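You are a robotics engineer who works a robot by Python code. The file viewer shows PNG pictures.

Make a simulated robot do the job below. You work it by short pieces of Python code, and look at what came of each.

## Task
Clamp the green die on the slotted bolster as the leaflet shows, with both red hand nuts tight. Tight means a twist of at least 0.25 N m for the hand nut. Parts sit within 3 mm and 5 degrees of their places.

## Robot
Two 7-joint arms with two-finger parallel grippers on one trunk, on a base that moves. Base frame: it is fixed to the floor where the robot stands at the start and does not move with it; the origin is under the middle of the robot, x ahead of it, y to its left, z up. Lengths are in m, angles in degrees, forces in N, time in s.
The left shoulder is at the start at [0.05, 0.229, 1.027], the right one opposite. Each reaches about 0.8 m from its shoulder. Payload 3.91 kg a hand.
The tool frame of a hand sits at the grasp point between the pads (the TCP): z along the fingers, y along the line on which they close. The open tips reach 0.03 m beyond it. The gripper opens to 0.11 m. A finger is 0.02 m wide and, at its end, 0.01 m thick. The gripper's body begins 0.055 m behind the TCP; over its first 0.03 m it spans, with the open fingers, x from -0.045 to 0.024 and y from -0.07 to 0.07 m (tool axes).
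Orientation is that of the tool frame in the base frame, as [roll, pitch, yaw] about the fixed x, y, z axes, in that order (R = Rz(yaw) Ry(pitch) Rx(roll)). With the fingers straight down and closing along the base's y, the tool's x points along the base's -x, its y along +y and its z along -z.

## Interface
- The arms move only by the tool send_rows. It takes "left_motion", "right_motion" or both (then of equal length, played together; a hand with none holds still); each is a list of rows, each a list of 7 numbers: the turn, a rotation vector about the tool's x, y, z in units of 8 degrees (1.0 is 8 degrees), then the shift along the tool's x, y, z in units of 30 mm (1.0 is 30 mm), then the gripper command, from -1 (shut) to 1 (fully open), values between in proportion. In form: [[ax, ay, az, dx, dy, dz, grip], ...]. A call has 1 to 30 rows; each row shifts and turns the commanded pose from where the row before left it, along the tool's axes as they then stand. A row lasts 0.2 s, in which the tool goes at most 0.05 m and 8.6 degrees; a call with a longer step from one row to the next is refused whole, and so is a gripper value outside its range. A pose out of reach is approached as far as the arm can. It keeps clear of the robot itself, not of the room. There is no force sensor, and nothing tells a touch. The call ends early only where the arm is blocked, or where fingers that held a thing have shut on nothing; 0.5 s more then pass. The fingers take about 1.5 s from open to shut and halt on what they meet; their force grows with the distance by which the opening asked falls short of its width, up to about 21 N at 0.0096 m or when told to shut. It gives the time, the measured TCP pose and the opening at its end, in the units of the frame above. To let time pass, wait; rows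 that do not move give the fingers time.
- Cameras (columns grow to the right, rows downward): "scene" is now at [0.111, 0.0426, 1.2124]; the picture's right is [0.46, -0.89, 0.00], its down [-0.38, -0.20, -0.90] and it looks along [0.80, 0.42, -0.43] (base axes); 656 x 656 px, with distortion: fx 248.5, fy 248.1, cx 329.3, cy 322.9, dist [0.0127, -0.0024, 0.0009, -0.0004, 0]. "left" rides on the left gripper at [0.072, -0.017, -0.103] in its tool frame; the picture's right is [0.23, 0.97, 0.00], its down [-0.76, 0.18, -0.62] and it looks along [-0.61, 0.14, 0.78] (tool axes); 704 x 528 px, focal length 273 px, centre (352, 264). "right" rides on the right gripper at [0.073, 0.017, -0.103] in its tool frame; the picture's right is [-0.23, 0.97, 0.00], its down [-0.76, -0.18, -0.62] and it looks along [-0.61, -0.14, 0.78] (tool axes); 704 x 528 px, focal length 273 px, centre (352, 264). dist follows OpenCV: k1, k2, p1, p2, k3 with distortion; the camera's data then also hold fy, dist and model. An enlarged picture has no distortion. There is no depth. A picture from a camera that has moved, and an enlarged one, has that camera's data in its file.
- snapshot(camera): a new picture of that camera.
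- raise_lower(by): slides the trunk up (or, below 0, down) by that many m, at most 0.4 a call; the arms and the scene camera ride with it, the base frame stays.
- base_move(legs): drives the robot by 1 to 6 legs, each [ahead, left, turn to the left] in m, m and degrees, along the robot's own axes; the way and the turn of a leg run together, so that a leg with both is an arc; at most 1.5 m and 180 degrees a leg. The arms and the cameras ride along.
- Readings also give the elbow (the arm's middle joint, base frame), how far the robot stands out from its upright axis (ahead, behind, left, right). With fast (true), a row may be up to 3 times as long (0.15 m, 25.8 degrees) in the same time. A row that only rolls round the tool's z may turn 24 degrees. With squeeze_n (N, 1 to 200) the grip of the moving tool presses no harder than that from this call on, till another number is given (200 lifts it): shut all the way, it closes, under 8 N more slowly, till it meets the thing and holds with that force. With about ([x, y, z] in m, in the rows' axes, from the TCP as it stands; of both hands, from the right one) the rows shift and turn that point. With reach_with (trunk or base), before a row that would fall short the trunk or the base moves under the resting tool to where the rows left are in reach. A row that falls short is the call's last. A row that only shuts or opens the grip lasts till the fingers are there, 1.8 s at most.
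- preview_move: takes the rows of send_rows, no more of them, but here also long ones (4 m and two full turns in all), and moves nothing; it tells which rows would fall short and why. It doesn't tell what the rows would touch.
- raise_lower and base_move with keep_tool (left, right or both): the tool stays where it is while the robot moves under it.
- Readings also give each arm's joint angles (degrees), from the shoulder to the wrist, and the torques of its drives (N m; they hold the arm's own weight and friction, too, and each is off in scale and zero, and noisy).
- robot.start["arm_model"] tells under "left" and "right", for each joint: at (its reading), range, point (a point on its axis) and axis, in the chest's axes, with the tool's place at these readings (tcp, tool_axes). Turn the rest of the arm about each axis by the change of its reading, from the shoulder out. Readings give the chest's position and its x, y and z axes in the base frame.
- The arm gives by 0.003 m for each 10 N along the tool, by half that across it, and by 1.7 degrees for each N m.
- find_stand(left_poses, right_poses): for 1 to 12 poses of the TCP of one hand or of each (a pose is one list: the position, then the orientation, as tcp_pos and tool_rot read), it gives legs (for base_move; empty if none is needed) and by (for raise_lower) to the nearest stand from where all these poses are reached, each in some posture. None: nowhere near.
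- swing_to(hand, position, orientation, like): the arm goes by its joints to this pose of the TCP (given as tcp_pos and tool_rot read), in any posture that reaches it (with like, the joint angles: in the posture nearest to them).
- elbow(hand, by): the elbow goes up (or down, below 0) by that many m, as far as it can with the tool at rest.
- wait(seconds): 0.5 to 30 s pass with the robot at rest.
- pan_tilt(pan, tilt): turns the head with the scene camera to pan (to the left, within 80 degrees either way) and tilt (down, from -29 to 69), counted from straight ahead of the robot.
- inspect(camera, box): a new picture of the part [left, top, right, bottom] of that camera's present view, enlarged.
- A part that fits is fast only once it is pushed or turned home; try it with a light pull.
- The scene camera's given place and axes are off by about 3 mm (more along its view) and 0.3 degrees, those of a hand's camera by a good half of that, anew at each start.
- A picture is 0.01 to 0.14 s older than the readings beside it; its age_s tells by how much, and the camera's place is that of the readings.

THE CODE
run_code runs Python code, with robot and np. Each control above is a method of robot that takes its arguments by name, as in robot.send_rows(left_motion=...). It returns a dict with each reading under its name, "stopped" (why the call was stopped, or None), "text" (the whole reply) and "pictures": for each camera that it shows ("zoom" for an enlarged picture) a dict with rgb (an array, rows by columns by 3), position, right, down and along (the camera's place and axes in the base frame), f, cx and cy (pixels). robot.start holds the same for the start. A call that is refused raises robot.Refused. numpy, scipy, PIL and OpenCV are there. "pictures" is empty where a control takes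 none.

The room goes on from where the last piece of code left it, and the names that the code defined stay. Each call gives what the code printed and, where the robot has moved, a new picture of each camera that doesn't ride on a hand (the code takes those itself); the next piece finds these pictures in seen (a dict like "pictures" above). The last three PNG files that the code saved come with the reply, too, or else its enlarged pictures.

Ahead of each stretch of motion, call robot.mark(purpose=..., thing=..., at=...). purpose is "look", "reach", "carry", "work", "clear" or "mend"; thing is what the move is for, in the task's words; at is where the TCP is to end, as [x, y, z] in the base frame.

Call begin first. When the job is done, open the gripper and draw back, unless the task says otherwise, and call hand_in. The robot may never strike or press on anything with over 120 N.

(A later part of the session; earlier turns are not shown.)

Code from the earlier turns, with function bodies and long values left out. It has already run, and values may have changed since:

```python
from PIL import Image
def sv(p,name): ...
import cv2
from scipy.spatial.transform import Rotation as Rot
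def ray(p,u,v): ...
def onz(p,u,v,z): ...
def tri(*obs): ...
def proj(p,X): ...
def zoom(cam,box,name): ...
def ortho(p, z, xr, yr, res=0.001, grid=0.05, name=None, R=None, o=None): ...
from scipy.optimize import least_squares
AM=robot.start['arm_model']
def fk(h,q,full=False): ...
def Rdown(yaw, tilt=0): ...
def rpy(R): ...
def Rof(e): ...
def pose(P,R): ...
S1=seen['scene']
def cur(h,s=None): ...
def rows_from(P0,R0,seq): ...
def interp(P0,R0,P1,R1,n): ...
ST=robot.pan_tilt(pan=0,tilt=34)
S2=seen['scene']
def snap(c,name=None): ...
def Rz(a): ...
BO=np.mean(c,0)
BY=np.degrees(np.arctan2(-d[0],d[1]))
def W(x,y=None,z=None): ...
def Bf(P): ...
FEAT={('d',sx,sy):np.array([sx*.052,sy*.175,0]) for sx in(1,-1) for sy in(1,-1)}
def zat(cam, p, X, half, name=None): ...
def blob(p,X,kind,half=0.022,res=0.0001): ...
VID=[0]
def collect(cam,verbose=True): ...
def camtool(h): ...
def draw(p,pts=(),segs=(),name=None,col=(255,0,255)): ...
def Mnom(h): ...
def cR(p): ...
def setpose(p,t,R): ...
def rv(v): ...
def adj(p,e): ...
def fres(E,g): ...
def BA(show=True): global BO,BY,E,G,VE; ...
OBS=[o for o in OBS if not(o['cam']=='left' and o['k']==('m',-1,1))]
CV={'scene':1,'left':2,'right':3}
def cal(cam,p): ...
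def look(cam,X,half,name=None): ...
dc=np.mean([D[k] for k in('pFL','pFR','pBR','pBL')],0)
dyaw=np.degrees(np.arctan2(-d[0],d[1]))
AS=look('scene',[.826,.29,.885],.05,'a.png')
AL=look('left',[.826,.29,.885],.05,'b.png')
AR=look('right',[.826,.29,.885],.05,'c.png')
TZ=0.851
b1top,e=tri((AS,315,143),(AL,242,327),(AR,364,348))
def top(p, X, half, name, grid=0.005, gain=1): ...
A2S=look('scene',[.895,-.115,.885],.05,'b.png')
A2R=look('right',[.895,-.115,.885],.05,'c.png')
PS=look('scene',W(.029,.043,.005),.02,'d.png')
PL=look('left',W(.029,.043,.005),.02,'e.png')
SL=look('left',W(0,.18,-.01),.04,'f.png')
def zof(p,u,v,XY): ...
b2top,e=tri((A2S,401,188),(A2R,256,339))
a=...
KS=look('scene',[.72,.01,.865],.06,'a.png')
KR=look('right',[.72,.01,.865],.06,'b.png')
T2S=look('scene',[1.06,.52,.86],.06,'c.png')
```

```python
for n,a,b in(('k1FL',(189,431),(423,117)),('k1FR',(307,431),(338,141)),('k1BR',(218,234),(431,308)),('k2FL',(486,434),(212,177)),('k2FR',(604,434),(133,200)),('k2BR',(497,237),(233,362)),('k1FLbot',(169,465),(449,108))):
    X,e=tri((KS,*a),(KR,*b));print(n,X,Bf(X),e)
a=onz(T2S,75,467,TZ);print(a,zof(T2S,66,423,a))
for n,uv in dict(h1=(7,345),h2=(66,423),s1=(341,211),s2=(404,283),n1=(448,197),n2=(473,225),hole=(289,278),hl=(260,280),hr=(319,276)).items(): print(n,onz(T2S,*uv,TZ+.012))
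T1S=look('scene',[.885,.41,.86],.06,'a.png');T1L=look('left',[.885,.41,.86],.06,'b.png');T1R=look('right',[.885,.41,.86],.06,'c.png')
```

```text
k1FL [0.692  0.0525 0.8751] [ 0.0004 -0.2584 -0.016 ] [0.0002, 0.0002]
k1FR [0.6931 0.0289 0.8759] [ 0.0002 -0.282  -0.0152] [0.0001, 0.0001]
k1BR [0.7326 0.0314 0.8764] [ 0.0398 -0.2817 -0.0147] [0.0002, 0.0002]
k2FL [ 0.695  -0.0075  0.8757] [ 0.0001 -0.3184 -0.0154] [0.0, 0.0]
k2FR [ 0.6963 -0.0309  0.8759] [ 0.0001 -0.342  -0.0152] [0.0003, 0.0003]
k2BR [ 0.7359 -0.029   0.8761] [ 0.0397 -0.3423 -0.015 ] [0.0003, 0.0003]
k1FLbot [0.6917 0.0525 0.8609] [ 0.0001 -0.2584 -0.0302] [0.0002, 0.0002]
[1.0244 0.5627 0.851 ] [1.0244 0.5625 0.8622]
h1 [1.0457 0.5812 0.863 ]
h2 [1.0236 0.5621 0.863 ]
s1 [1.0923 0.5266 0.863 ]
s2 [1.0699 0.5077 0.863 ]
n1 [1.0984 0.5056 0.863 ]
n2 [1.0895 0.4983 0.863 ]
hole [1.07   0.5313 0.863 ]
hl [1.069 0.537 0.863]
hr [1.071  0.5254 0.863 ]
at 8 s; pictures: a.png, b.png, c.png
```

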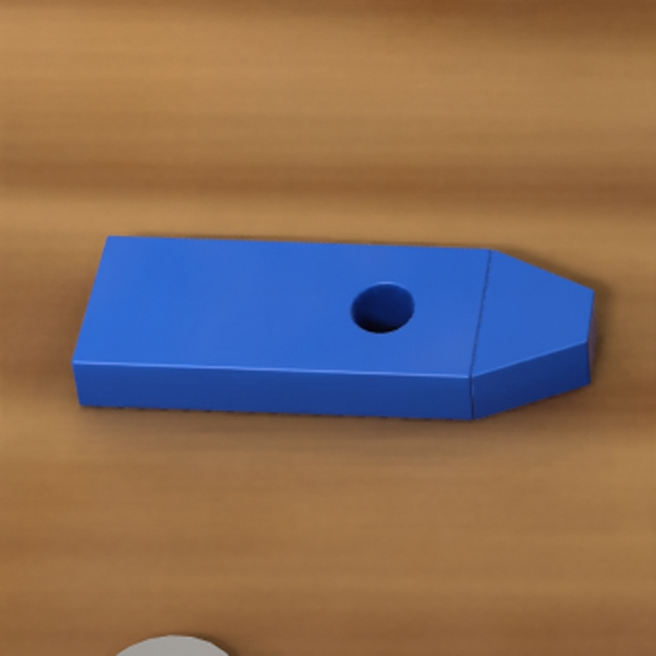

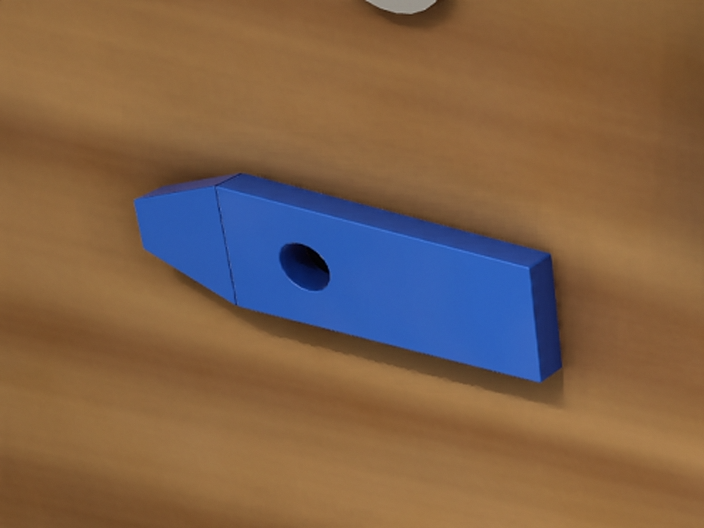

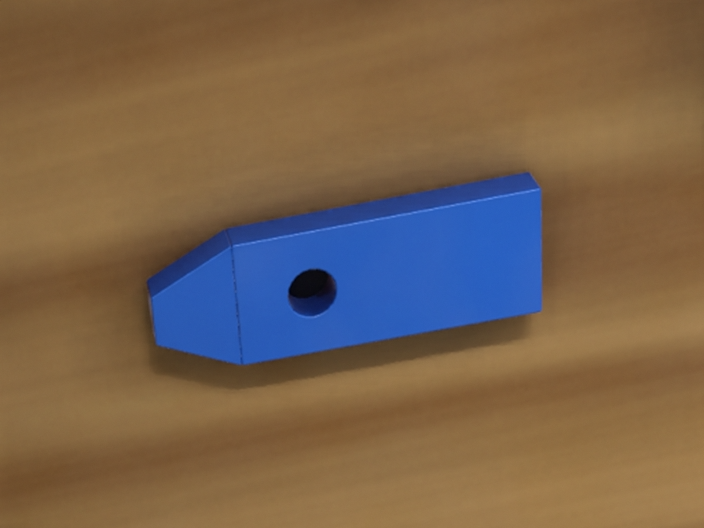

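```python
N1S=look('scene',[.576,.61,.865],.028,None);N2S=look('scene',[1.0,.40,.865],.028,None);N2L=look('left',[1.0,.40,.865],.028,None);N2R=look('right',[1.0,.40,.865],.028,None)
W1S=look('scene',[.72,.657,.853],.02,None);W1L=look('left',[.72,.657,.853],.02,None);W2S=look('scene',[.805,.42,.853],.02,None);W2L=look('left',[.805,.42,.853],.02,None)
def side(ps,name):
    ims=[np.asarray(p['rgb'] if isinstance(p,dict) else p).astype(np.uint8) for p in ps];h=max(i.shape[0] for i in ims)
    Image.fromarray(np.hstack([np.pad(i,((0,h-i.shape[0]),(0,0),(0,0))) for i in ims])).save(name)
side([N2S,N2L],'d.png');side([W1S,W1L],'e.png');side([N1S,W2S],'f.png')
```

```text
at 8 s; pictures: d.png, e.png, f.png
```

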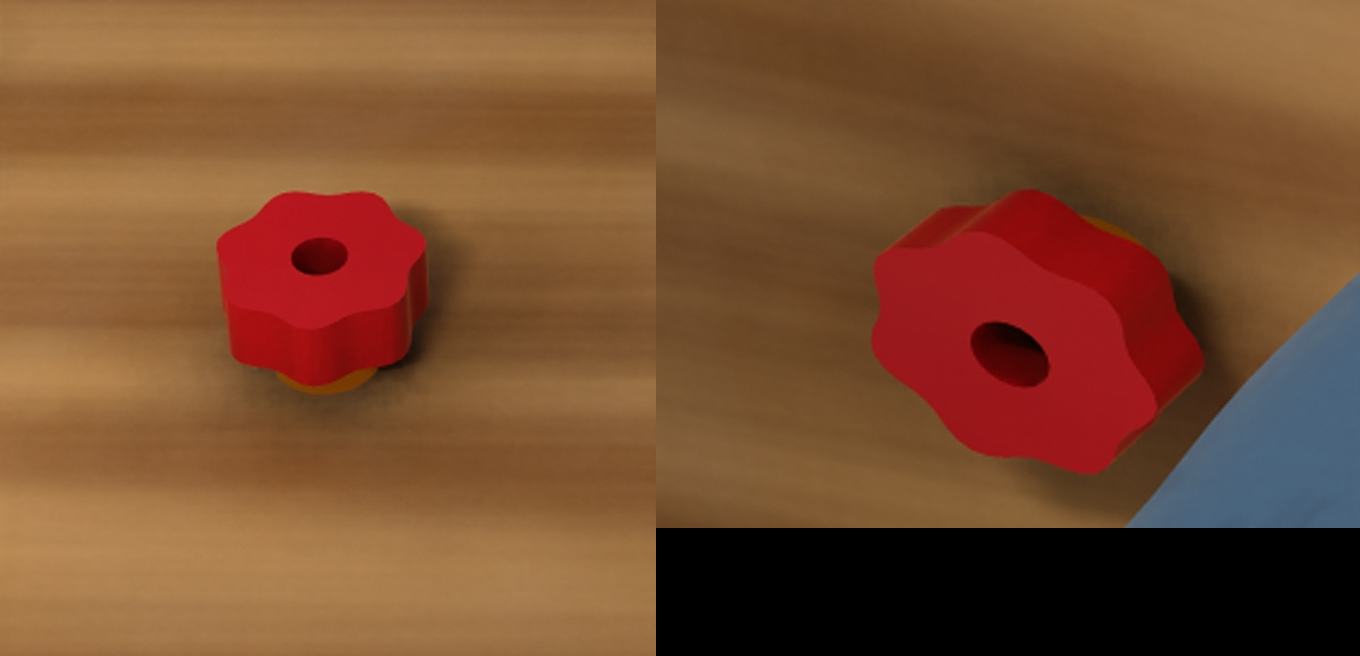

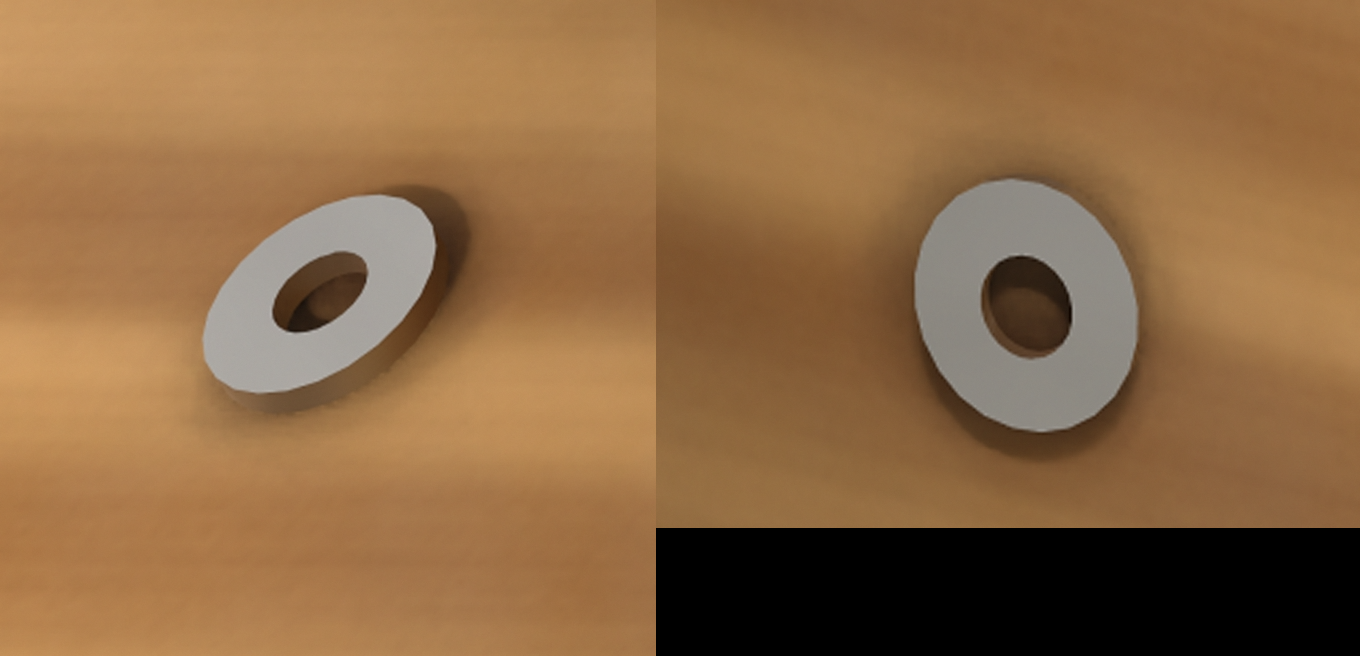

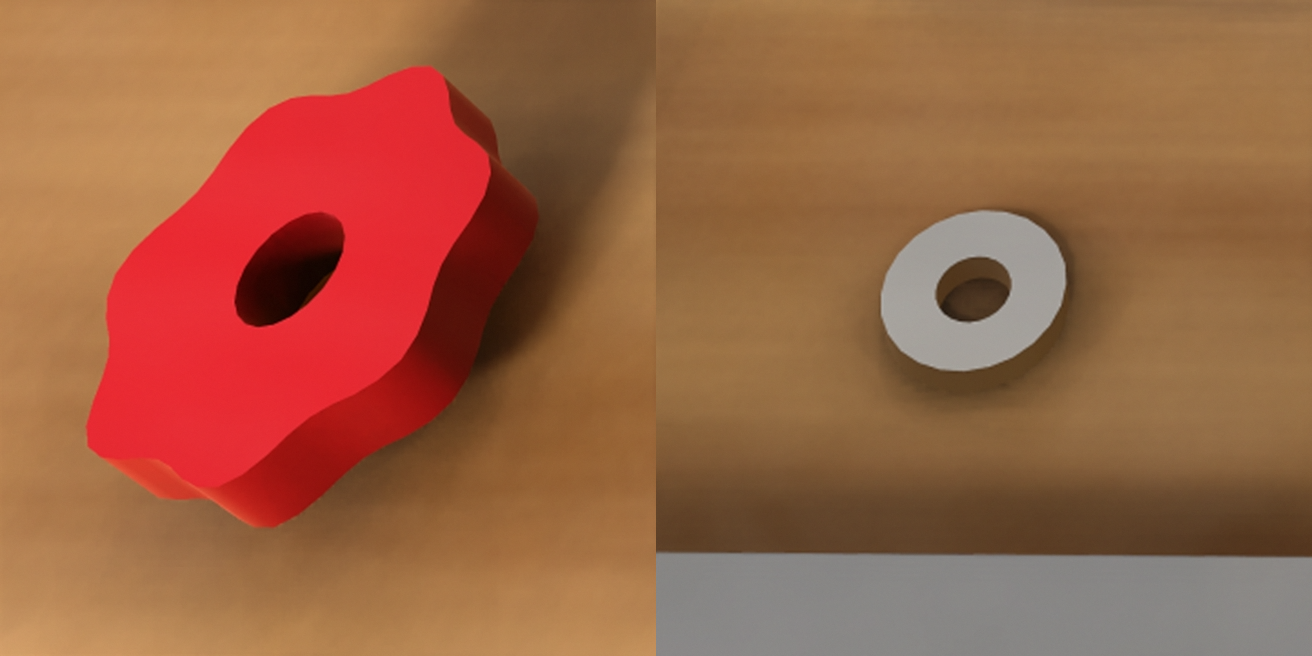

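```python
for n,a,b,c in(('hole',(382,308),(305,267),(312,292)),('hF',(73,362),(530,267),(541,189)),('hB',(107,236),(541,382),(541,311)),('sF',(471,377),(216,185),(232,245)),('sB',(491,250),(236,305),(242,364))):
    print(n,tri((T1S,*a),(T1L,*b),(T1R,*c)))
n2,e=tri((N2S,319,256),(N2L,1010-656,354));print('nut2',n2,e, np.linalg.norm(onz(N2S,291,256,n2[2])-onz(N2S,348,256,n2[2])))
a=onz(N2S,314,328,n2[2]);print(a-n2,zof(N2S,315,386,a))
w1,e=tri((W1S,320,292),(W1L,1027-656,306));print('w1',w1,e,np.linalg.norm(onz(W1L,914-656,298,w1[2])-w1),np.linalg.norm(onz(W1L,981-656,300,w1[2])-w1))
w2=onz(W2S,973-656,289,w1[2]);print('w2',w2);a=onz(W2S,976-656,256,w1[2]);print(zof(W2S,979-656,279,a))
n1=onz(N1S,290,268,n2[2]);print('n1',n1)
def chest(s=None):
    s=s or ST;return np.array(s['chest position']),np.array(s['chest axes']).T
def ik(h,P,R,q0,ch=None,w=0.002):
    o,C=ch or chest();Pc=C.T@(np.array(P)-o);Rc=C.T@R;lo,hi=np.array(AM[h]['range']).T;q0=np.clip(q0,lo+.01,hi-.01)
    def f(q):
        p,r=fk(h,q);return np.r_[(p-Pc)*1000,Rot.from_matrix(Rc.T@r).as_rotvec(degrees=True)*3,(q-q0)*w*10]
    s=least_squares(f,q0,bounds=(lo,hi));return s.x,np.linalg.norm(s.fun[:6])
o,C=chest()
for h,sy in(('left',1),('right',-1)):
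    sh=o+C@[.05,.229*sy,0];print(h,sh,Bf(sh))
    for n,X in dict(die=[.842,.563,.90],b1=[.831,.293,.93],b2=[.891,-.109,.93],k1=[.712,.042,.895],st1=[.885,.42,.884],st2=[1.055,.548,.884],w1=[*w1[:2],.882],w2=[*w2[:2],.882],n1=[*n1[:2],.89],n2=[*n2[:2],.89]).items():
        print('  ',n,np.linalg.norm(np.array(X)+[0,0,.19]-sh).round(3),end='')
    print()
```

```text
hole (array([0.8887, 0.4001, 0.8619]), [0.0001, 0.0002, 0.0001])
hF (array([0.8731, 0.4535, 0.8616]), [0.0003, 0.0005, 0.0004])
hB (array([0.9025, 0.4541, 0.8618]), [0.0001, 0.0003, 0.0002])
sF (array([0.8742, 0.3818, 0.8618]), [0.0003, 0.0004, 0.0002])
sB (array([0.9036, 0.3823, 0.862 ]), [0.0, 0.0002, 0.0002])
nut2 [1.0102 0.4032 0.8749] [0.0003, 0.0003] 0.010628052347234632
[-0.0191 -0.0021  0.    ] [0.9909 0.4017 0.8606]
w1 [0.7232 0.6598 0.8554] [0.0, 0.0] 0.013648126109915646 0.0055373418751157606
w2 [0.8092 0.4233 0.8554]
[0.8147 0.4243 0.8499]
n1 [0.5783 0.6122 0.8749]
left [0.3748 0.5147 1.1974] [-0.2904  0.2208  0.3063]
   die 0.482   b1 0.513   b2 0.813   k1 0.591   st1 0.533   st2 0.692   w1 0.398   w2 0.461   n1 0.254   n2 0.656
right [0.4032 0.0575 1.1974] [-0.2876 -0.2372  0.3063]
   die 0.678   b1 0.494   b2 0.521   k1 0.329   st1 0.615   st2 0.825   w1 0.693   w2 0.561   n1 0.593   n2 0.708
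at 8 s; pictures: none, as the robot has not moved
```

```python
def gv(gap): return float(np.clip(2*gap/0.11-1,-1,1))
def tcpcam(h,p):
    # p: calibrated hand picture -> TCP pose
    t,R=Mnom(h);t=t+R@E[h][:3];R=R@rv(E[h][3:]);Rt=cR(p)@R.T
    return np.array(p['position'])-Rt@t,Rt
def yawof(R): return np.degrees(np.arctan2(-R[0,1],R[1,1]))
def tiltof(R): return np.degrees(R[:2,2])
CMD={}
for h in('left','right'):
    P,R=tcpcam(h,adj(snap(h),E[h]));P2,R2_=cur(h);print(h,P,P2,yawof(R),yawof(R2_),tiltof(R),tiltof(R2_))
    CMD[h]=dict(P=(P+P2)/2,R=Rdown((yawof(R)+yawof(R2_))/2),yaw=(yawof(R)+yawof(R2_))/2,gap=0.11)
def plan(h,wps,r=0.03,acc=0.45,wmax=40):
    # wps: (P,yaw,gap,speed) ; returns list of (P,yaw,gap) at 0.2 s
    c=CMD[h];K=0.24/wmax
    N=[np.r_[c['P'],c['yaw']*K,c['gap']]];V=[]
    for P,y,g,v in wps:
        N.append(np.r_[P,N[-1][3] if y is None else y*K,N[-1][4] if g is None else g]);V.append(v)
    dist=lambda d:max(np.linalg.norm(d[:3]),abs(d[3]))
    pts=[N[0]];vs=[V[0]]
    def line(b,v):
        a=pts[-1];n=max(2,int(dist(b-a)/0.0005))
        for k in range(1,n+1): pts.append(a+(b-a)*k/n);vs.append(v)
    for i in range(1,len(N)-1):
        a,b,d=N[i-1],N[i],N[i+1];l1,l2=dist(b-a),dist(d-b);ri=r[i-1] if hasattr(r,'__len__') else r
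        s=b+(a-b)*min(ri/l1,.48);e=b+(d-b)*min(ri/l2,.48);line(s,V[i-1])
        for t in np.linspace(0,1,40)[1:]: pts.append((1-t)**2*s+2*t*(1-t)*b+t*t*e);vs.append(V[i-1]*(1-t)+V[i]*t)
    line(N[-1],V[-1]);pts=np.array(pts);v=np.minimum(np.array(vs),0.24)
    ds=np.array([dist(d) for d in np.diff(pts,axis=0)])+1e-9;v[0]=v[-1]=0
    for i in range(len(ds)): v[i+1]=min(v[i+1],np.sqrt(v[i]**2+2*acc*ds[i]))
    for i in range(len(ds)-1,-1,-1): v[i]=min(v[i],np.sqrt(v[i+1]**2+2*acc*.6*ds[i]))
    T=np.r_[0,np.cumsum(2*ds/(v[1:]+v[:-1]))];n=int(np.ceil(T[-1]/0.2))
    out=np.array([np.interp(np.linspace(0,T[-1],n+1)[1:],T,pts[:,k]) for k in range(5)]).T
    return [(o[:3],o[3]/K,o[4]) for o in out]
def mkrows(h,seq): return rows_from(CMD[h]['P'],CMD[h]['R'],[(P,Rdown(y),gv(g)) for P,y,g in seq])
def brief(h):
    P,R=cur(h);print(h,'t',ST['time'],'P',P,'err',((P-CMD[h]['P'])*1000).round(1),'yaw %.1f (cmd %.1f)'%(yawof(R),CMD[h]['yaw']),'tilt',tiltof(R).round(1),'gap',ST[h+'_finger_gap'],'\n   q',ST[h+'_joint angles'],'tq',ST[h+'_joint torques'],'elbow',ST[h+'_elbow'],'chest',ST['chest position'])
def go(pre=False,quiet=False,kw={},**seqs):
    global ST
    n=max(len(s) for s in seqs.values());seqs={h:list(s)+[s[-1]]*(n-len(s)) for h,s in seqs.items()}
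    if pre:
        k=int(np.ceil(n/30));sub={h:s[::-1][::k][::-1] for h,s in seqs.items()}
        t=robot.preview_move(**{h+'_motion':mkrows(h,s) for h,s in sub.items()})['text'];print(n,'rows:',t);return 'fall short' not in t
    for a in range(0,n,30):
        part={h:s[a:a+30] for h,s in seqs.items()}
        ST=robot.send_rows(**{h+'_motion':mkrows(h,s) for h,s in part.items()},**kw)
        for h,s in part.items():
            P,y,g=s[-1];CMD[h]=dict(P=np.array(P,float),R=Rdown(y),yaw=y,gap=g)
        if ST['stopped']: print('STOPPED',ST['text']);break
    if not quiet:
        for h in seqs: brief(h)
    return not ST['stopped']
up=lambda P,d:np.array(P,float)+[0,0,d]
DG=np.array([dc[0],dc[1],0.901])
sl=plan('left',[(up(DG,.12),dyaw,.075,.24),(up(DG,.045),dyaw,.075,.15)])
B2G=np.array([b2top[0],b2top[1],.9285])
sr=plan('right',[(up(B2G,.14)+[-.03,0,0],-45,.04,.24),(up(B2G,.045),-45,.04,.15)])
go(pre=True,left=sl,right=sr)
# leaflet top edge
print(tri((cal('scene',S2),503,272),(S1,376,39)),tri((cal('scene',S2),341,272),(S1,214,39)),onz(cal('scene',S2),498,386,TZ))
```

```text
left [0.6736 0.7644 1.3561] [0.6734 0.7642 1.3563] 3.5226326473101337 3.5001745330138014 [-0.0018 -0.0851] [-0.0937 -0.1059]
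right [0.7537 0.3153 1.2887] [0.7541 0.3163 1.2873] 3.5746671241475814 3.599825466986178 [0.0027 0.058 ] [ 0.1061 -0.0935]
17 rows: every row is in reach
(array([ 1.0984, -0.1233,  1.1149]), [0.002, 0.002]) (array([1.0789, 0.2967, 1.1136]), [0.0001, 0.0001]) [ 0.9499 -0.1376  0.851 ]
at 8 s; pictures: scene
```

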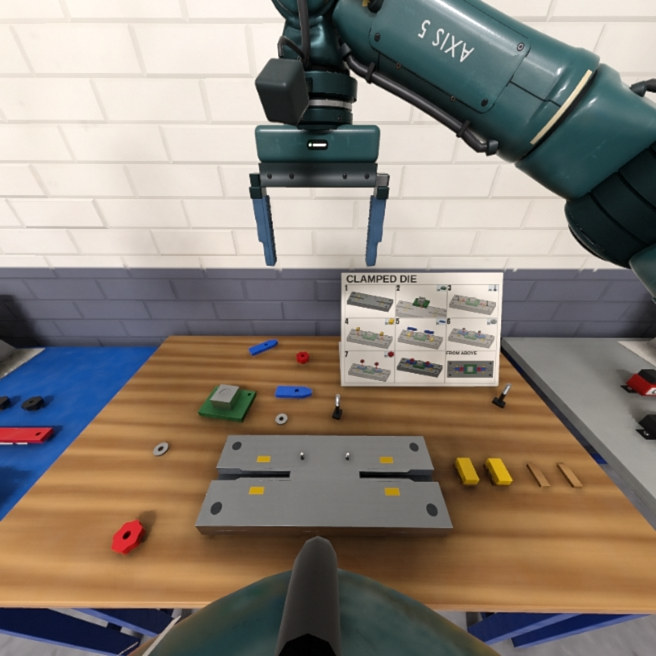

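```python
L=lambda P:[round(float(x),4) for x in P]
robot.mark(purpose='reach',thing='green die',at=L(DG))
go(left=sl,right=sr)
def fresh(h,ba=True,show=False):
    o=collect(h,0);CV[h]=VID[0]
    if o and ba: BA(show)
    p=cal(h,snap(h))
    if h!='scene':
        P,R=tcpcam(h,p);print(h,len(o),'feats; tcp by camera',P,'vs cmd',((P-CMD[h]['P'])*1000).round(1),'yaw %.2f'%yawof(R),'tilt',tiltof(R).round(2))
    return p
pl=fresh('left',show=True);pr=fresh('right',show=True)
def box(c,yaw,hx,hy,z0,z1):
    cs=[np.array([c[0],c[1],0])+Rz(yaw)@[a*hx,b*hy,0] for a,b in((1,1),(1,-1),(-1,-1),(-1,1),(1,1))]
    return [[up(x,z0) for x in cs],[up(x,z1) for x in cs]]+[[up(x,z0),up(x,z1)] for x in cs[:4]]
draw(pl,segs=box(dc,dyaw,.04,.055,TZ,TZ+.015)+box(dc,dyaw,.024,.024,TZ+.015,TZ+.045),name='a.png');sv(pr,'b.png')
```

```text
left t 11.8 P [0.8434 0.5633 0.9507] err [1.4 0.3 4.7] yaw -6.1 (cmd -6.1) tilt [0.1 0.1] gap 0.076 
   q [-66.4, 146.8, 40.9, 85.9, 115.9, -58.3, 26.9] tq [13.77, 1.98, 4.51, -3.64, 0.06, 0.0, 0.09] elbow [0.6139, 0.6903, 1.2873] chest [0.339, 0.2831, 1.1976]
right t 11.8 P [ 0.8745 -0.112   1.0127] err [-16.1  -3.3  39.2] yaw -45.0 (cmd -45.0) tilt [0.2 0.2] gap 0.0419 
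   q [100.2, 60.7, -104.4, 77.3, -83.7, 85.6, -115.7] tq [13.07, -1.31, 4.65, -0.44, 0.02, -0.05, 0.06] elbow [0.5855, -0.1912, 1.222] chest [0.339, 0.2831, 1.1976]
left 0 feats; tcp by camera [0.8421 0.5622 0.9507] vs cmd [ 0.1 -0.8  4.7] yaw -6.13 tilt [0.14 0.01]
right 0 feats; tcp by camera [ 0.8747 -0.1106  1.0124] vs cmd [-15.8  -1.9  38.9] yaw -45.05 tilt [0.21 0.29]
at 12 s; pictures: scene, a.png, b.png
```

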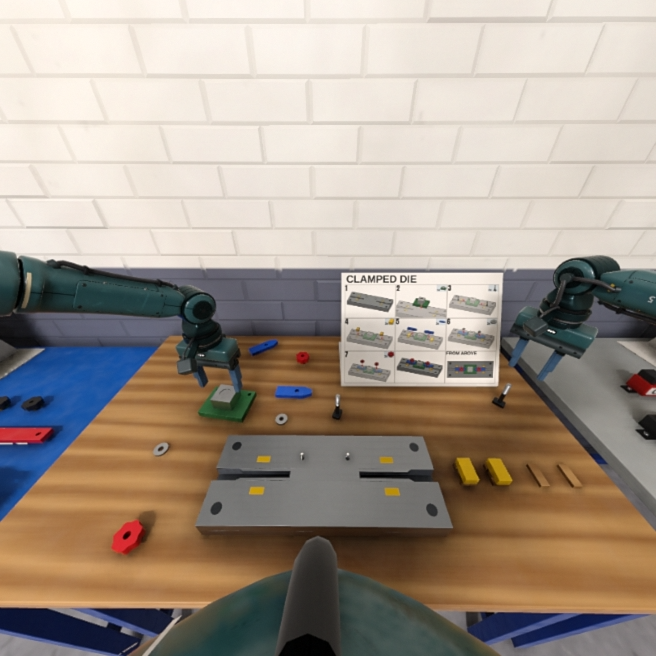

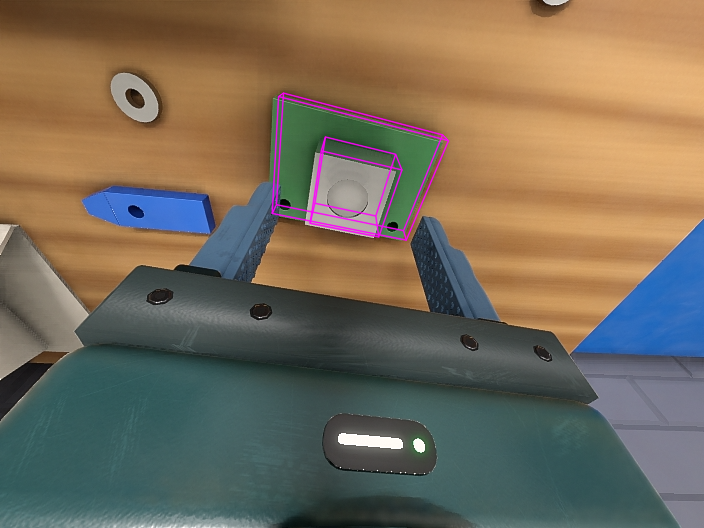

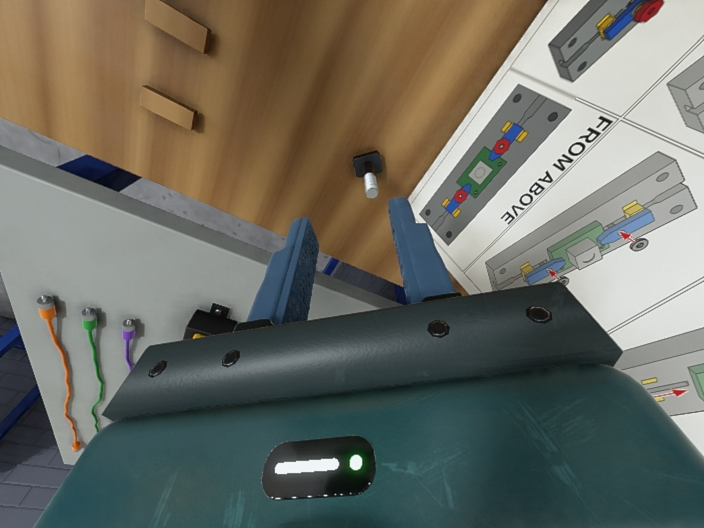

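```python
print(ST['text'][:500])
for h in('left','right'):
    P,R=tcpcam(h,adj(snap(h),E[h]));P2,R2_=cur(h);y=(yawof(R)+yawof(R2_))/2
    CMD[h]=dict(P=(P+P2)/2,R=Rdown(y),yaw=y,gap=ST[h+'_finger_gap'])
qn=np.array(ST['left_joint angles'])
tgt=up(DG,.13)
qt,e=ik('left',tgt,Rdown(dyaw),[90,50,-90,80,90,-90,30]);print(qt,e)
def jpath(h,qa,qb):
    o,C=chest();Ps=np.array([o+C@fk(h,qa+(qb-qa)*t)[0] for t in np.linspace(0,1,21)]);d=Ps[-1]-Ps[0]
    t=np.clip((Ps-Ps[0])@d/(d@d),0,1);dev=np.linalg.norm(Ps-Ps[0]-t[:,None]*d,axis=1)
    return dev.max().round(3),Ps[:,2].min().round(3),Ps
print(jpath('left',qn,qt))
for v in ([0.1,.30,.16],[0.05,.35,.16],[0,.40,.16],[0.05,.28,.16],[0,.3,.16]):
    qv,e=ik('left',W(v),Rdown(dyaw),qn);print(v,qv.round(),round(e,2),jpath('left',qv,qt)[:2])
```

```text
time: 11.8
left_tcp_pos: [0.8434, 0.5633, 0.9507]
left_tool_rot: [179.9, 0.1, 173.9]
left_finger_gap: 0.076
left_joint angles: [-66.4, 146.8, 40.9, 85.9, 115.9, -58.3, 26.9]
left_joint torques: [13.77, 1.98, 4.51, -3.64, 0.06, 0.0, 0.09]
left_elbow: [0.6139, 0.6903, 1.2873]
left hand out of reach, approached as far as the arm can: row 14 (row 14: joint 1, 2 at its end (1 is at the shoulder); short by 0.006 m and 0.0 degrees)
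right_tcp_pos: [0.8745, -0.112, 1.0127]
right_tool_rot: [179.7, 0.0, 13
[ 92.2461  44.8971 -89.0924  86.8566  91.4482 -92.5868  32.3411] 0.0010388303420856004
(np.float64(0.367), np.float64(0.931), array([[0.8431, 0.5622, 0.9508],
       [0.8453, 0.6353, 0.9872],
       [0.8346, 0.7018, 1.0201],
       [0.8137, 0.7601, 1.0459],
       [0.786 , 0.8086, 1.0622],
       [0.7555, 0.8465, 1.0679],
       [0.726 , 0.8732, 1.0633],
       [0.7009, 0.8887, 1.0499],
       [0.6829, 0.8932, 1.0301],
       [0.6733, 0.8876, 1.0068],
       [0.6725, 0.8728, 0.9831],
       [0.6798, 0.8502, 0.9618],
       [0.694 , 0.8214, 0.9451],
       [0.713 , 0.7879, 0.9346],
       [0.7347, 0.7516, 0.9311],
       [0.7571, 0.7143, 0.9345],
       [0.7787, 0.6775, 0.9443],
       [0.7984, 0.6428, 0.9597],
       [0.8155, 0.6115, 0.9798],
       [0.83  , 0.5847, 1.0037],
       [0.842 , 0.563 , 1.031 ]]))
[0.1, 0.3, 0.16] [-44. 129.  36. 106. 114. -70.  27.] 0.01 (np.float64(0.193), np.float64(0.963))
[0.05, 0.35, 0.16] [-37. 112.  35. 114. 105. -80.  26.] 0.01 (np.float64(0.097), np.float64(0.965))
[0, 0.4, 0.16] [ -6. 130. -11. 119. 121. -58.   8.] 0.02 (np.float64(0.085), np.float64(0.964))
[0.05, 0.28, 0.16] [-38. 125.  35. 118. 111. -70.  36.] 0.01 (np.float64(0.158), np.float64(0.973))
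[0, 0.3, 0.16] [-36. 110.  39. 128. 103. -81.  39.] 0.01 (np.float64(0.098), np.float64(0.979))
at 12 s; pictures: none, as the robot has not moved
```

```python
robot.mark(purpose='mend',thing='left arm posture, to reach the green die',at=L(up(DG,.10)))
s=plan('left',[(up(DG,.09),dyaw,.076,.2),(W(.075,.32,.18),dyaw,.076,.24)])
if go(pre=True,left=s): go(left=s)
qn=np.array(ST['left_joint angles'])
for hz in(.09,.11,.13):
  for q0 in ([90,50,-90,80,90,-90,30],[70,40,-65,80,70,-95,30],[105,50,-105,80,100,-80,30],[50,30,-45,80,45,-105,20]):
    qt,e=ik('left',up(DG,hz),Rdown(dyaw),q0);print(hz,qt.round(),round(e,2),jpath('left',qn,qt)[:2])
```

```text
8 rows: every row is in reach
left t 13.8 P [0.7327 0.6362 1.0708] err [-1.4  2.  -0.3] yaw -6.1 (cmd -6.1) tilt [0.2 0.1] gap 0.076 
   q [-35.7, 122.9, 33.1, 110.1, 112.7, -74.8, 26.3] tq [9.17, 6.29, 5.3, -3.13, 0.09, -0.16, 0.07] elbow [0.4777, 0.7753, 1.3323] chest [0.3391, 0.283, 1.1976]
0.09 [ 88.  45. -91.  87.  89. -88.  32.] 0.0 (np.float64(0.153), np.float64(0.946))
0.09 [  71.   42.  -64.   87.   75. -101.   30.] 0.0 (np.float64(0.163), np.float64(0.949))
0.09 [ 100.   44. -108.   87.   98.  -79.   32.] 0.0 (np.float64(0.145), np.float64(0.941))
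0.09 [  57.   33.  -40.   87.   58. -115.   24.] 0.0 (np.float64(0.178), np.float64(0.945))
0.11 [ 90.  45. -90.  87.  90. -90.  32.] 0.0 (np.float64(0.149), np.float64(0.959))
0.11 [  73.   42.  -64.   87.   76. -104.   31.] 0.0 (np.float64(0.159), np.float64(0.963))
0.11 [ 102.   44. -107.   87.   99.  -82.   32.] 0.0 (np.float64(0.141), np.float64(0.954))
0.11 [  61.   35.  -43.   87.   62. -115.   26.] 0.01 (np.float64(0.171), np.float64(0.96))
0.13 [ 92.  45. -89.  87.  91. -93.  32.] 0.0 (np.float64(0.146), np.float64(0.972))
0.13 [  75.   42.  -63.   87.   77. -106.   31.] 0.0 (np.float64(0.156), np.float64(0.975))
0.13 [ 104.   44. -107.   87.  100.  -84.   31.] 0.0 (np.float64(0.139), np.float64(0.966))
0.13 [  65.   36.  -47.   87.   66. -115.   28.] 0.01 (np.float64(0.165), np.float64(0.973))
at 14 s; pictures: scene
```

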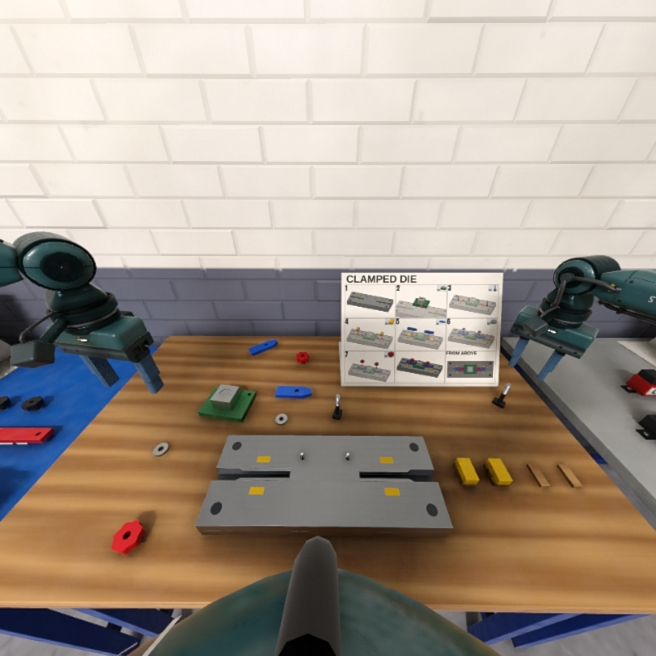

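```python
tgt=up(DG,.10)
ST=robot.swing_to(hand='left',position=L(tgt),orientation=rpy(Rdown(dyaw)),like=[72,42,-64,87,75,-102,30])
CMD['left']=dict(P=tgt,R=Rdown(dyaw),yaw=dyaw,gap=.076);print(ST['stopped']);brief('left')
pl=fresh('left',show=True)
z=look('left',up(dc,.01),.075);draw(z,segs=box(dc,dyaw,.04,.055,TZ,TZ+.015)+box(dc,dyaw,.024,.024,TZ+.015,TZ+.045),name='a.png')
s=plan('left',[(DG,dyaw,.066,.12),(up(DG,.085),dyaw,0,.2),(W(0,0,.095),BY,0,.2),(W(0,0,.05),BY,0,.2)]);go(pre=True,left=s)
```

```text
None
left t 18.0 P [0.8413 0.5635 1.0013] err [-0.7  0.5  0.3] yaw -6.4 (cmd -6.1) tilt [-0.1  0. ] gap 0.076 
   q [72.5, 42.2, -64.6, 87.0, 76.1, -102.5, 30.5] tq [13.27, 1.28, 6.26, 0.67, 0.0, -0.03, 0.08] elbow [0.5981, 0.7265, 1.1329] chest [0.3378, 0.2834, 1.196]
left 0 feats; tcp by camera [0.8418 0.5632 0.9999] vs cmd [-0.2  0.2 -1.1] yaw -6.36 tilt [-0.07  0.07]
16 rows: every row is in reach
at 18 s; pictures: scene, a.png
```

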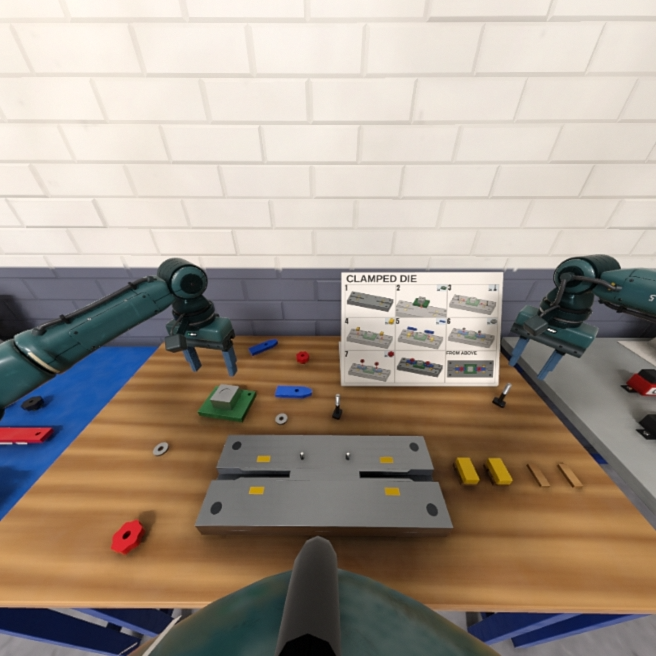

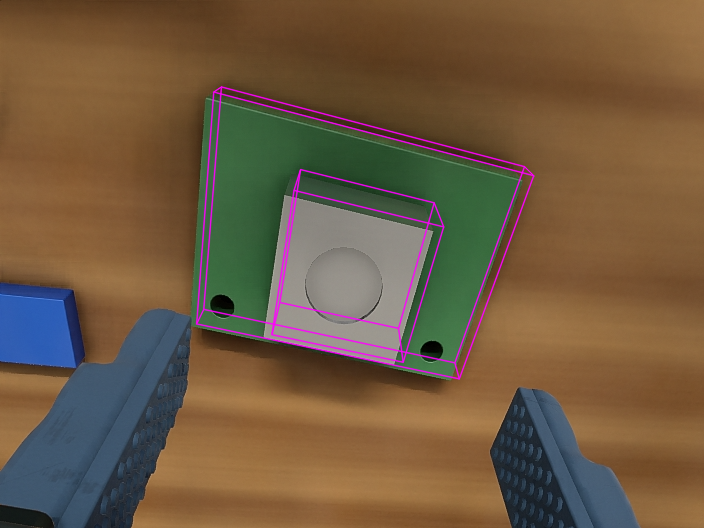

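```python
PB={k:Bf(v) for k,v in dict(die=dc,b1=b1top,b2=b2top,w1=w1,w2=w2,n1=n1,n2=n2,st1=[.8887,.4001,.862],st2=onz(T2S,289,278,TZ+.011)).items()}
PB['k1']=np.array([.0200,-.2701,-.015]);PB['k2']=np.array([.0199,-.3303,-.015]);dyB=dyaw-BY
print(PB)
DM=dict(tFL=(-.024,.024,.03),tFR=(-.024,-.024,.03),tBR=(.024,-.024,.03),tBL=(.024,.024,.03),pFL=(-.04,.055,0),pFR=(-.04,-.055,0),pBR=(.04,-.055,0),pBL=(.04,.055,0),hR=(.029,-.043,0),hL=(.029,.043,0))
for k,v in DM.items(): FEAT_X=globals().setdefault('FEAT_X',{});FEAT_X['die'+k]=PB['die']+Rz(dyB)@v
FEAT0=dict(FEAT);FEAT.update(FEAT_X)
import inspect as _i
def collect(cam,verbose=True):
    p=snap(cam);pc=adj(p,E[cam]);Hh,Ww=p['rgb'].shape[:2];VID[0]+=1;out=[]
    for k,Xb in FEAT0.items():
        X=W(Xb)
        if (X-p['position'])@p['along']<0.02: continue
        u,v=proj(pc,X)
        if not(3<u<Ww-3 and 3<v<Hh-3): continue
        z=zat(cam,pc,X,0.028);zc=adj(z,E[cam])
        Q,a=blob(zc,X,k[0])
        if Q is not None and abs(a/{'m':268,'d':254.5}[k[0]]-1)<0.05:
            uv=proj(zc,Q);o=dict(cam=cam,vid=VID[0],k=k,p={a:b for a,b in z.items() if a!='rgb'},uv=uv);OBS.append(o);out.append(o)
            if verbose: print(cam,k,((Bf(Q)-Xb)*1000).round(2),round(a))
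        elif verbose>1: print(cam,k,'none',a)
    return out
def addobs(cam,zc,items):
    raw=snap(cam);p=setpose({a:b for a,b in zc.items() if a!='rgb'},raw['position'],cR(raw))
    for k,uv in items.items(): OBS.append(dict(cam=cam,vid=CV[cam],k=k,p=p,uv=np.array(uv,float)))
addobs('left',z,{'dietFL':(433,231),'dietFR':(284,195),'dietBR':(264,337),'dietBL':(394,364),'diepFL':(523,181),'diepFR':(205,98),'diehR':(222,306),'diehL':(431.5,350.5)})
BA()
zr=look('right',up(W(PB['b2']),-.035),.035,'b.png')
z=look('left',up(dc,.01),.075);dc=W(PB['die']);dyaw=dyB+BY;draw(z,segs=box(dc,dyaw,.04,.055,dc[2]-.015,dc[2])+box(dc,dyaw,.024,.024,dc[2],dc[2]+.03),name='a.png');print(dc,dyaw)
```

```text
{'die': array([ 0.1788,  0.2429, -0.025 ]), 'b1': array([ 0.1531, -0.0262,  0.029 ]), 'b2': array([ 0.1897, -0.4305,  0.0295]), 'w1': array([ 0.0656,  0.3462, -0.0357]), 'w2': array([ 0.1383,  0.1053, -0.0357]), 'n1': array([-0.0817,  0.3068, -0.0162]), 'n2': array([ 0.3378,  0.074 , -0.0162]), 'st1': array([ 0.2163,  0.0776, -0.0291]), 'st2': array([ 0.4059,  0.1989, -0.0291]), 'k1': array([ 0.02  , -0.2701, -0.015 ]), 'k2': array([ 0.0199, -0.3303, -0.015 ])}
B [0.678  0.3093 0.8908] 3.198498190064376 sd [0.8118 0.6369 0.9848 1.5527]
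{'scene': array([ 1.4, -0.5,  0.4,  0.4,  0.6, -0.5]), 'left': array([ 0.9,  1.5, -2.2, -0.3,  0.5,  0.3]), 'right': array([ 0.3, -2.2, -1.7,  0.5, -0.1,  0.5])} [ 0.0097  0.056   0.03    0.023  -0.0639  0.0526  0.0278]
res 4.6 1.78 fing 44.3
[[ 1.3 -0.4  0.3  0.4  0.6 -0.5]
 [ 0.4 -0.1  0.2 -0.1  0.3  0.2]
 [ 0.5 -0.7 -0.1  0.4  0.1  0.5]
 [ 1.2 -0.1 -1.   0.1  0.3  0.1]]
[0.8429 0.5618 0.8658] -6.098142225347306
at 18 s; pictures: b.png, a.png
```

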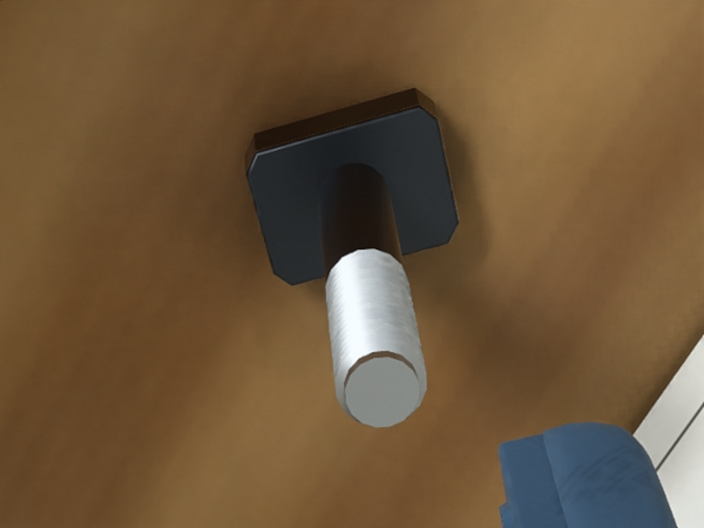

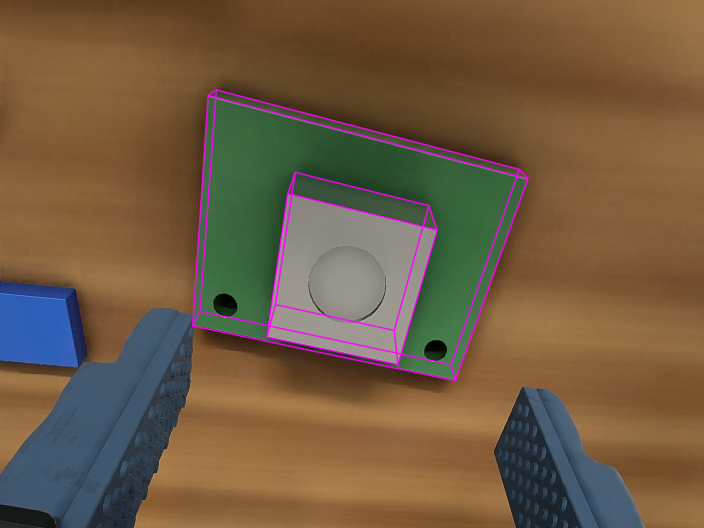

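```python
VS=np.array([.0006,.0006,.0006,.0015,.0015,.0015])
def BA(show=True):
    global E,BO,BY,VE,G
    vids=sorted({o['vid'] for o in OBS});ix={v:i for i,v in enumerate(vids)};cams=['scene','left','right']
    vi=np.array([ix[o['vid']] for o in OBS]);ci=np.array([cams.index(o['cam']) for o in OBS])
    T=np.array([o['p']['position'] for o in OBS]);RR=np.array([cR(o['p']) for o in OBS]);XB=np.array([FEAT[o['k']] for o in OBS])
    xy=np.array([(o['uv']-[o['p']['cx'],o['p']['cy']])/o['p']['f'] for o in OBS]);sg=np.array([0.0003 if isinstance(o['k'],str) else 0.00012 for o in OBS])
    def un(x): return x[:4],x[4:22].reshape(3,6),x[22:29],x[29:].reshape(-1,6)
    def f(x):
        b,E,g,V=un(x);X=b[:3]+XB@rv([0,0,b[3]]).T;e=E[ci]+V[vi]
        Xc=Rot.from_rotvec(-e[:,3:]).apply(np.einsum('nij,ni->nj',RR,X-T)-e[:,:3])
        r=((Xc[:,:2]-xy*Xc[:,2:])/sg[:,None]).ravel()
        return np.r_[r,fres(dict(zip(cams,E)),g),E[0]/[.003,.003,.005,.005,.005,.005],(E[1:]/[.0018,.0018,.003,.003,.003,.003]).ravel(),(V/VS).ravel()]
    x0=np.r_[BO,np.radians(BY),np.ravel([E[c] for c in cams]),G,np.ravel([VE.get(v,np.zeros(6)) for v in vids])]
    s=least_squares(f,x0,x_scale=0.001,max_nfev=12)
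    s=least_squares(f,s.x,x_scale=0.001,loss='soft_l1',f_scale=2.5,max_nfev=10)
    b,EE,G,V=un(s.x);E=dict(zip(cams,EE));BO=b[:3].copy();BY=np.degrees(b[3]);VE={v:V[i] for v,i in ix.items()}
    if show:
        sd=np.sqrt(np.diag(np.linalg.inv(s.jac.T@s.jac)))
        print('B',BO,round(BY,3),'sd',sd[:4]*1000);print({k:(v*1000).round(1) for k,v in E.items()},G)
        print('res',np.abs(s.fun[:2*len(OBS)]).max().round(1),np.sqrt(np.mean(s.fun[:2*len(OBS)]**2)).round(2),'fing',np.abs(fres(E,G)).max().round(1));print((V[-4:]*1000).round(1))
BA();dc=W(PB['die']);dyaw=dyB+BY;print(dc,dyaw)
print(tcpcam('left',cal('left',snap('left'))))
print(np.round(fres(E,G),1))
```

```text
B [0.6795 0.3086 0.8902] 3.156 sd [0.8331 0.5447 0.9933 1.4533]
{'scene': array([ 4.4, -0.6,  1.8,  2.5, -0.1,  0.1]), 'left': array([ 0.8,  1.4, -1.5, -2.9,  0. ,  1.1]), 'right': array([ 0.4, -2.3, -1.5, -0.6, -1. ,  2.1])} [ 0.0097  0.0559  0.0297  0.023  -0.0641  0.0463  0.0253]
res 1.5 0.39 fing 1.2
[[ 0.2 -0.   0.   0.2 -0.   0. ]
 [-0.1 -0.   0.   0.  -0.2 -0. ]
 [-0.  -0.4  0.8 -0.4 -0.3  0.9]
 [ 0.3  0.4 -0.8 -0.3  0.5  0.2]]
[0.8447 0.561  0.8652] -6.1404343440079785
(array([0.8416, 0.5635, 1.0008]), array([[-0.9939,  0.1105, -0.0009],
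       [ 0.1105,  0.9939,  0.0017],
       [ 0.0011,  0.0016, -1.    ]]))
[ 0.2  0.4 -0.2 -0.1 -1.2 -0.1  0.8  0.  -0.1 -1.   0.3  0.4  0.2  0.2
 -0.2  0.1 -0.4 -0.7  0.1  1.2  0.  -0.1  0.1 -0.5  0.4 -0.5 -0.3  0.2
  0.1  0.6  0.2 -0.  -0.2 -0.2  0.  -0.2  0.2]
at 18 s; pictures: none, as the robot has not moved
```

```python
TZ=BO[2]-.040
DG=up(dc,.0345)
robot.mark(purpose='reach',thing='green die',at=L(DG))
s=plan('left',[(up(DG,.04),dyaw,.068,.15),(DG,dyaw,.062,.08)])
s.append((DG,dyaw,0))
go(left=s)
pl=fresh('left');sv(pl,'a.png')
```

```text
left t 20.9 P [0.8458 0.5612 0.8985] err [ 1.1  0.2 -1.2] yaw -6.1 (cmd -6.1) tilt [ 0.3 -0. ] gap 0.0479 
   q [62.8, 40.3, -67.6, 82.7, 69.1, -91.1, 28.4] tq [13.27, -0.02, 5.85, 2.82, 0.6, 0.49, 0.15] elbow [0.5874, 0.7142, 1.0879] chest [0.3377, 0.2838, 1.196]
left 0 feats; tcp by camera [0.8449 0.56   0.898 ] vs cmd [ 0.2 -0.9 -1.7] yaw -6.19 tilt [0.15 0.12]
at 21 s; pictures: scene, a.png
```

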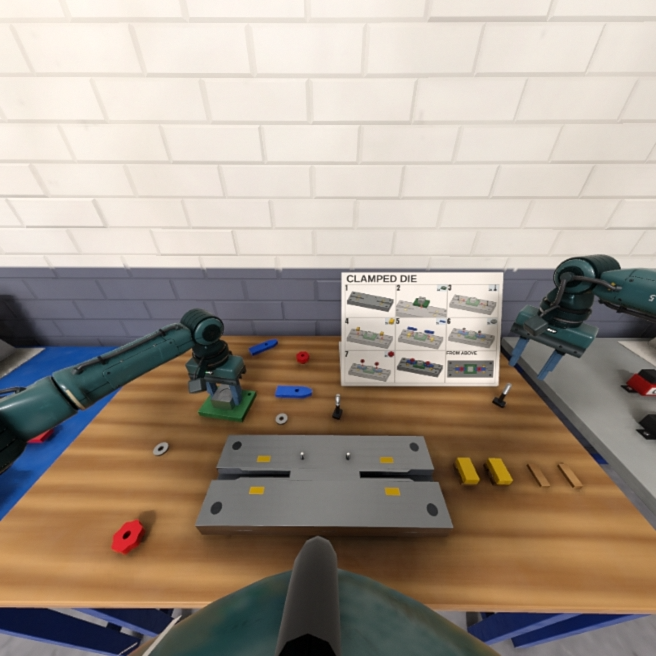

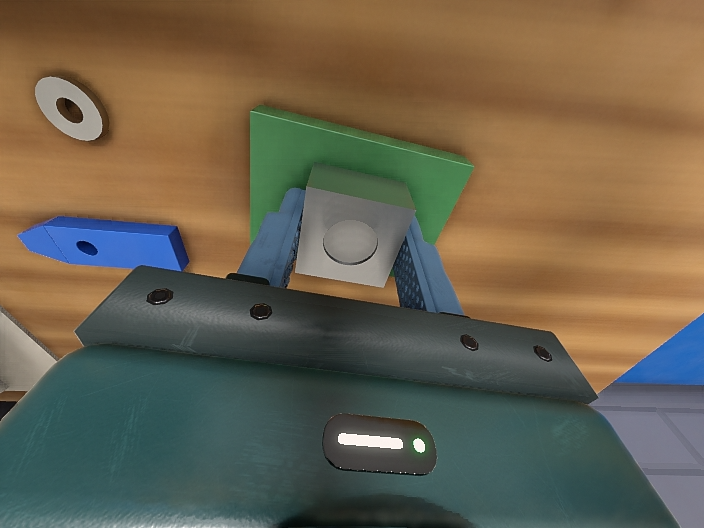

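```python
robot.mark(purpose='carry',thing='green die',at=L(W(0,0,.048)))
s=plan('left',[(up(DG,.095),dyaw,0,.13),(W(0,0,.105),BY,0,.2),(W(0,0,.075),BY,0,.08)],r=[.04,.025])
if go(pre=True,left=s): go(left=s)
pl=fresh('left',show=True);sv(pl,'a.png')
zd=look('left',W(-.01,0,.045),.06,'b.png');fresh('scene');zs=look('scene',W(0,0,.03),.08,'c.png')
```

```text
14 rows: every row is in reach
STOPPED time: 22.4
left_tcp_pos: [0.8184, 0.5242, 0.9931]
left_tool_rot: [-180.0, 0.1, 175.0]
left_finger_gap: 0.0
left_joint angles: [70.1, 40.6, -64.3, 94.4, 75.6, -103.1, 40.2]
left_joint torques: [13.95, 0.97, 5.77, 0.81, 0.15, -0.15, 0.05]
left_elbow: [0.5967, 0.7173, 1.1199]
right_tcp_pos: [0.8763, -0.1117, 1.0129]
right_tool_rot: [179.8, 0.0, 134.9]
right_finger_gap: 0.0419
right_joint angles: [101.8, 60.4, -106.6, 77.2, -82.7, 84.9, -115.8]
right_joint torques: [12.99, -1.88, 4.62, -0.86, 0.09, -0.03, 0.03]
right_elbow: [0.5872, -0.1896, 1.2259]
left joints allow a turn about the tool's z of: [210.0, -130.0]
trunk travel left (down, up): [-0.417, 0.086]
robot x, y, heading: [0.3372, 0.2869, 3.7]
stands out: [0.569, 0.295, 0.49, 0.552]
chest position: [0.3378, 0.2836, 1.1964]
chest axes: [[0.9981, 0.0622, 0.0], [-0.0622, 0.9981, -0.0003], [0.0, 0.0003, 1.0]]
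head pan, tilt: [0.0, 34.0]
stopped in row 6 (left hand): the held thing left the tool; the commanded pose is now the measured one
left t 22.4 P [0.8184 0.5242 0.9931] err [138.9 215.6  27.9] yaw -5.0 (cmd 3.2) tilt [ 0.1 -0. ] gap 0.0 
   q [70.1, 40.6, -64.3, 94.4, 75.6, -103.1, 40.2] tq [13.95, 0.97, 5.77, 0.81, 0.15, -0.15, 0.05] elbow [0.5967, 0.7173, 1.1199] chest [0.3378, 0.2836, 1.1964]
left 0 feats; tcp by camera [0.8197 0.5245 0.9931] vs cmd [140.2 215.9  27.9] yaw -4.80 tilt [ 0.04 -0.07]
at 22 s; pictures: scene, a.png, b.png, c.png
```

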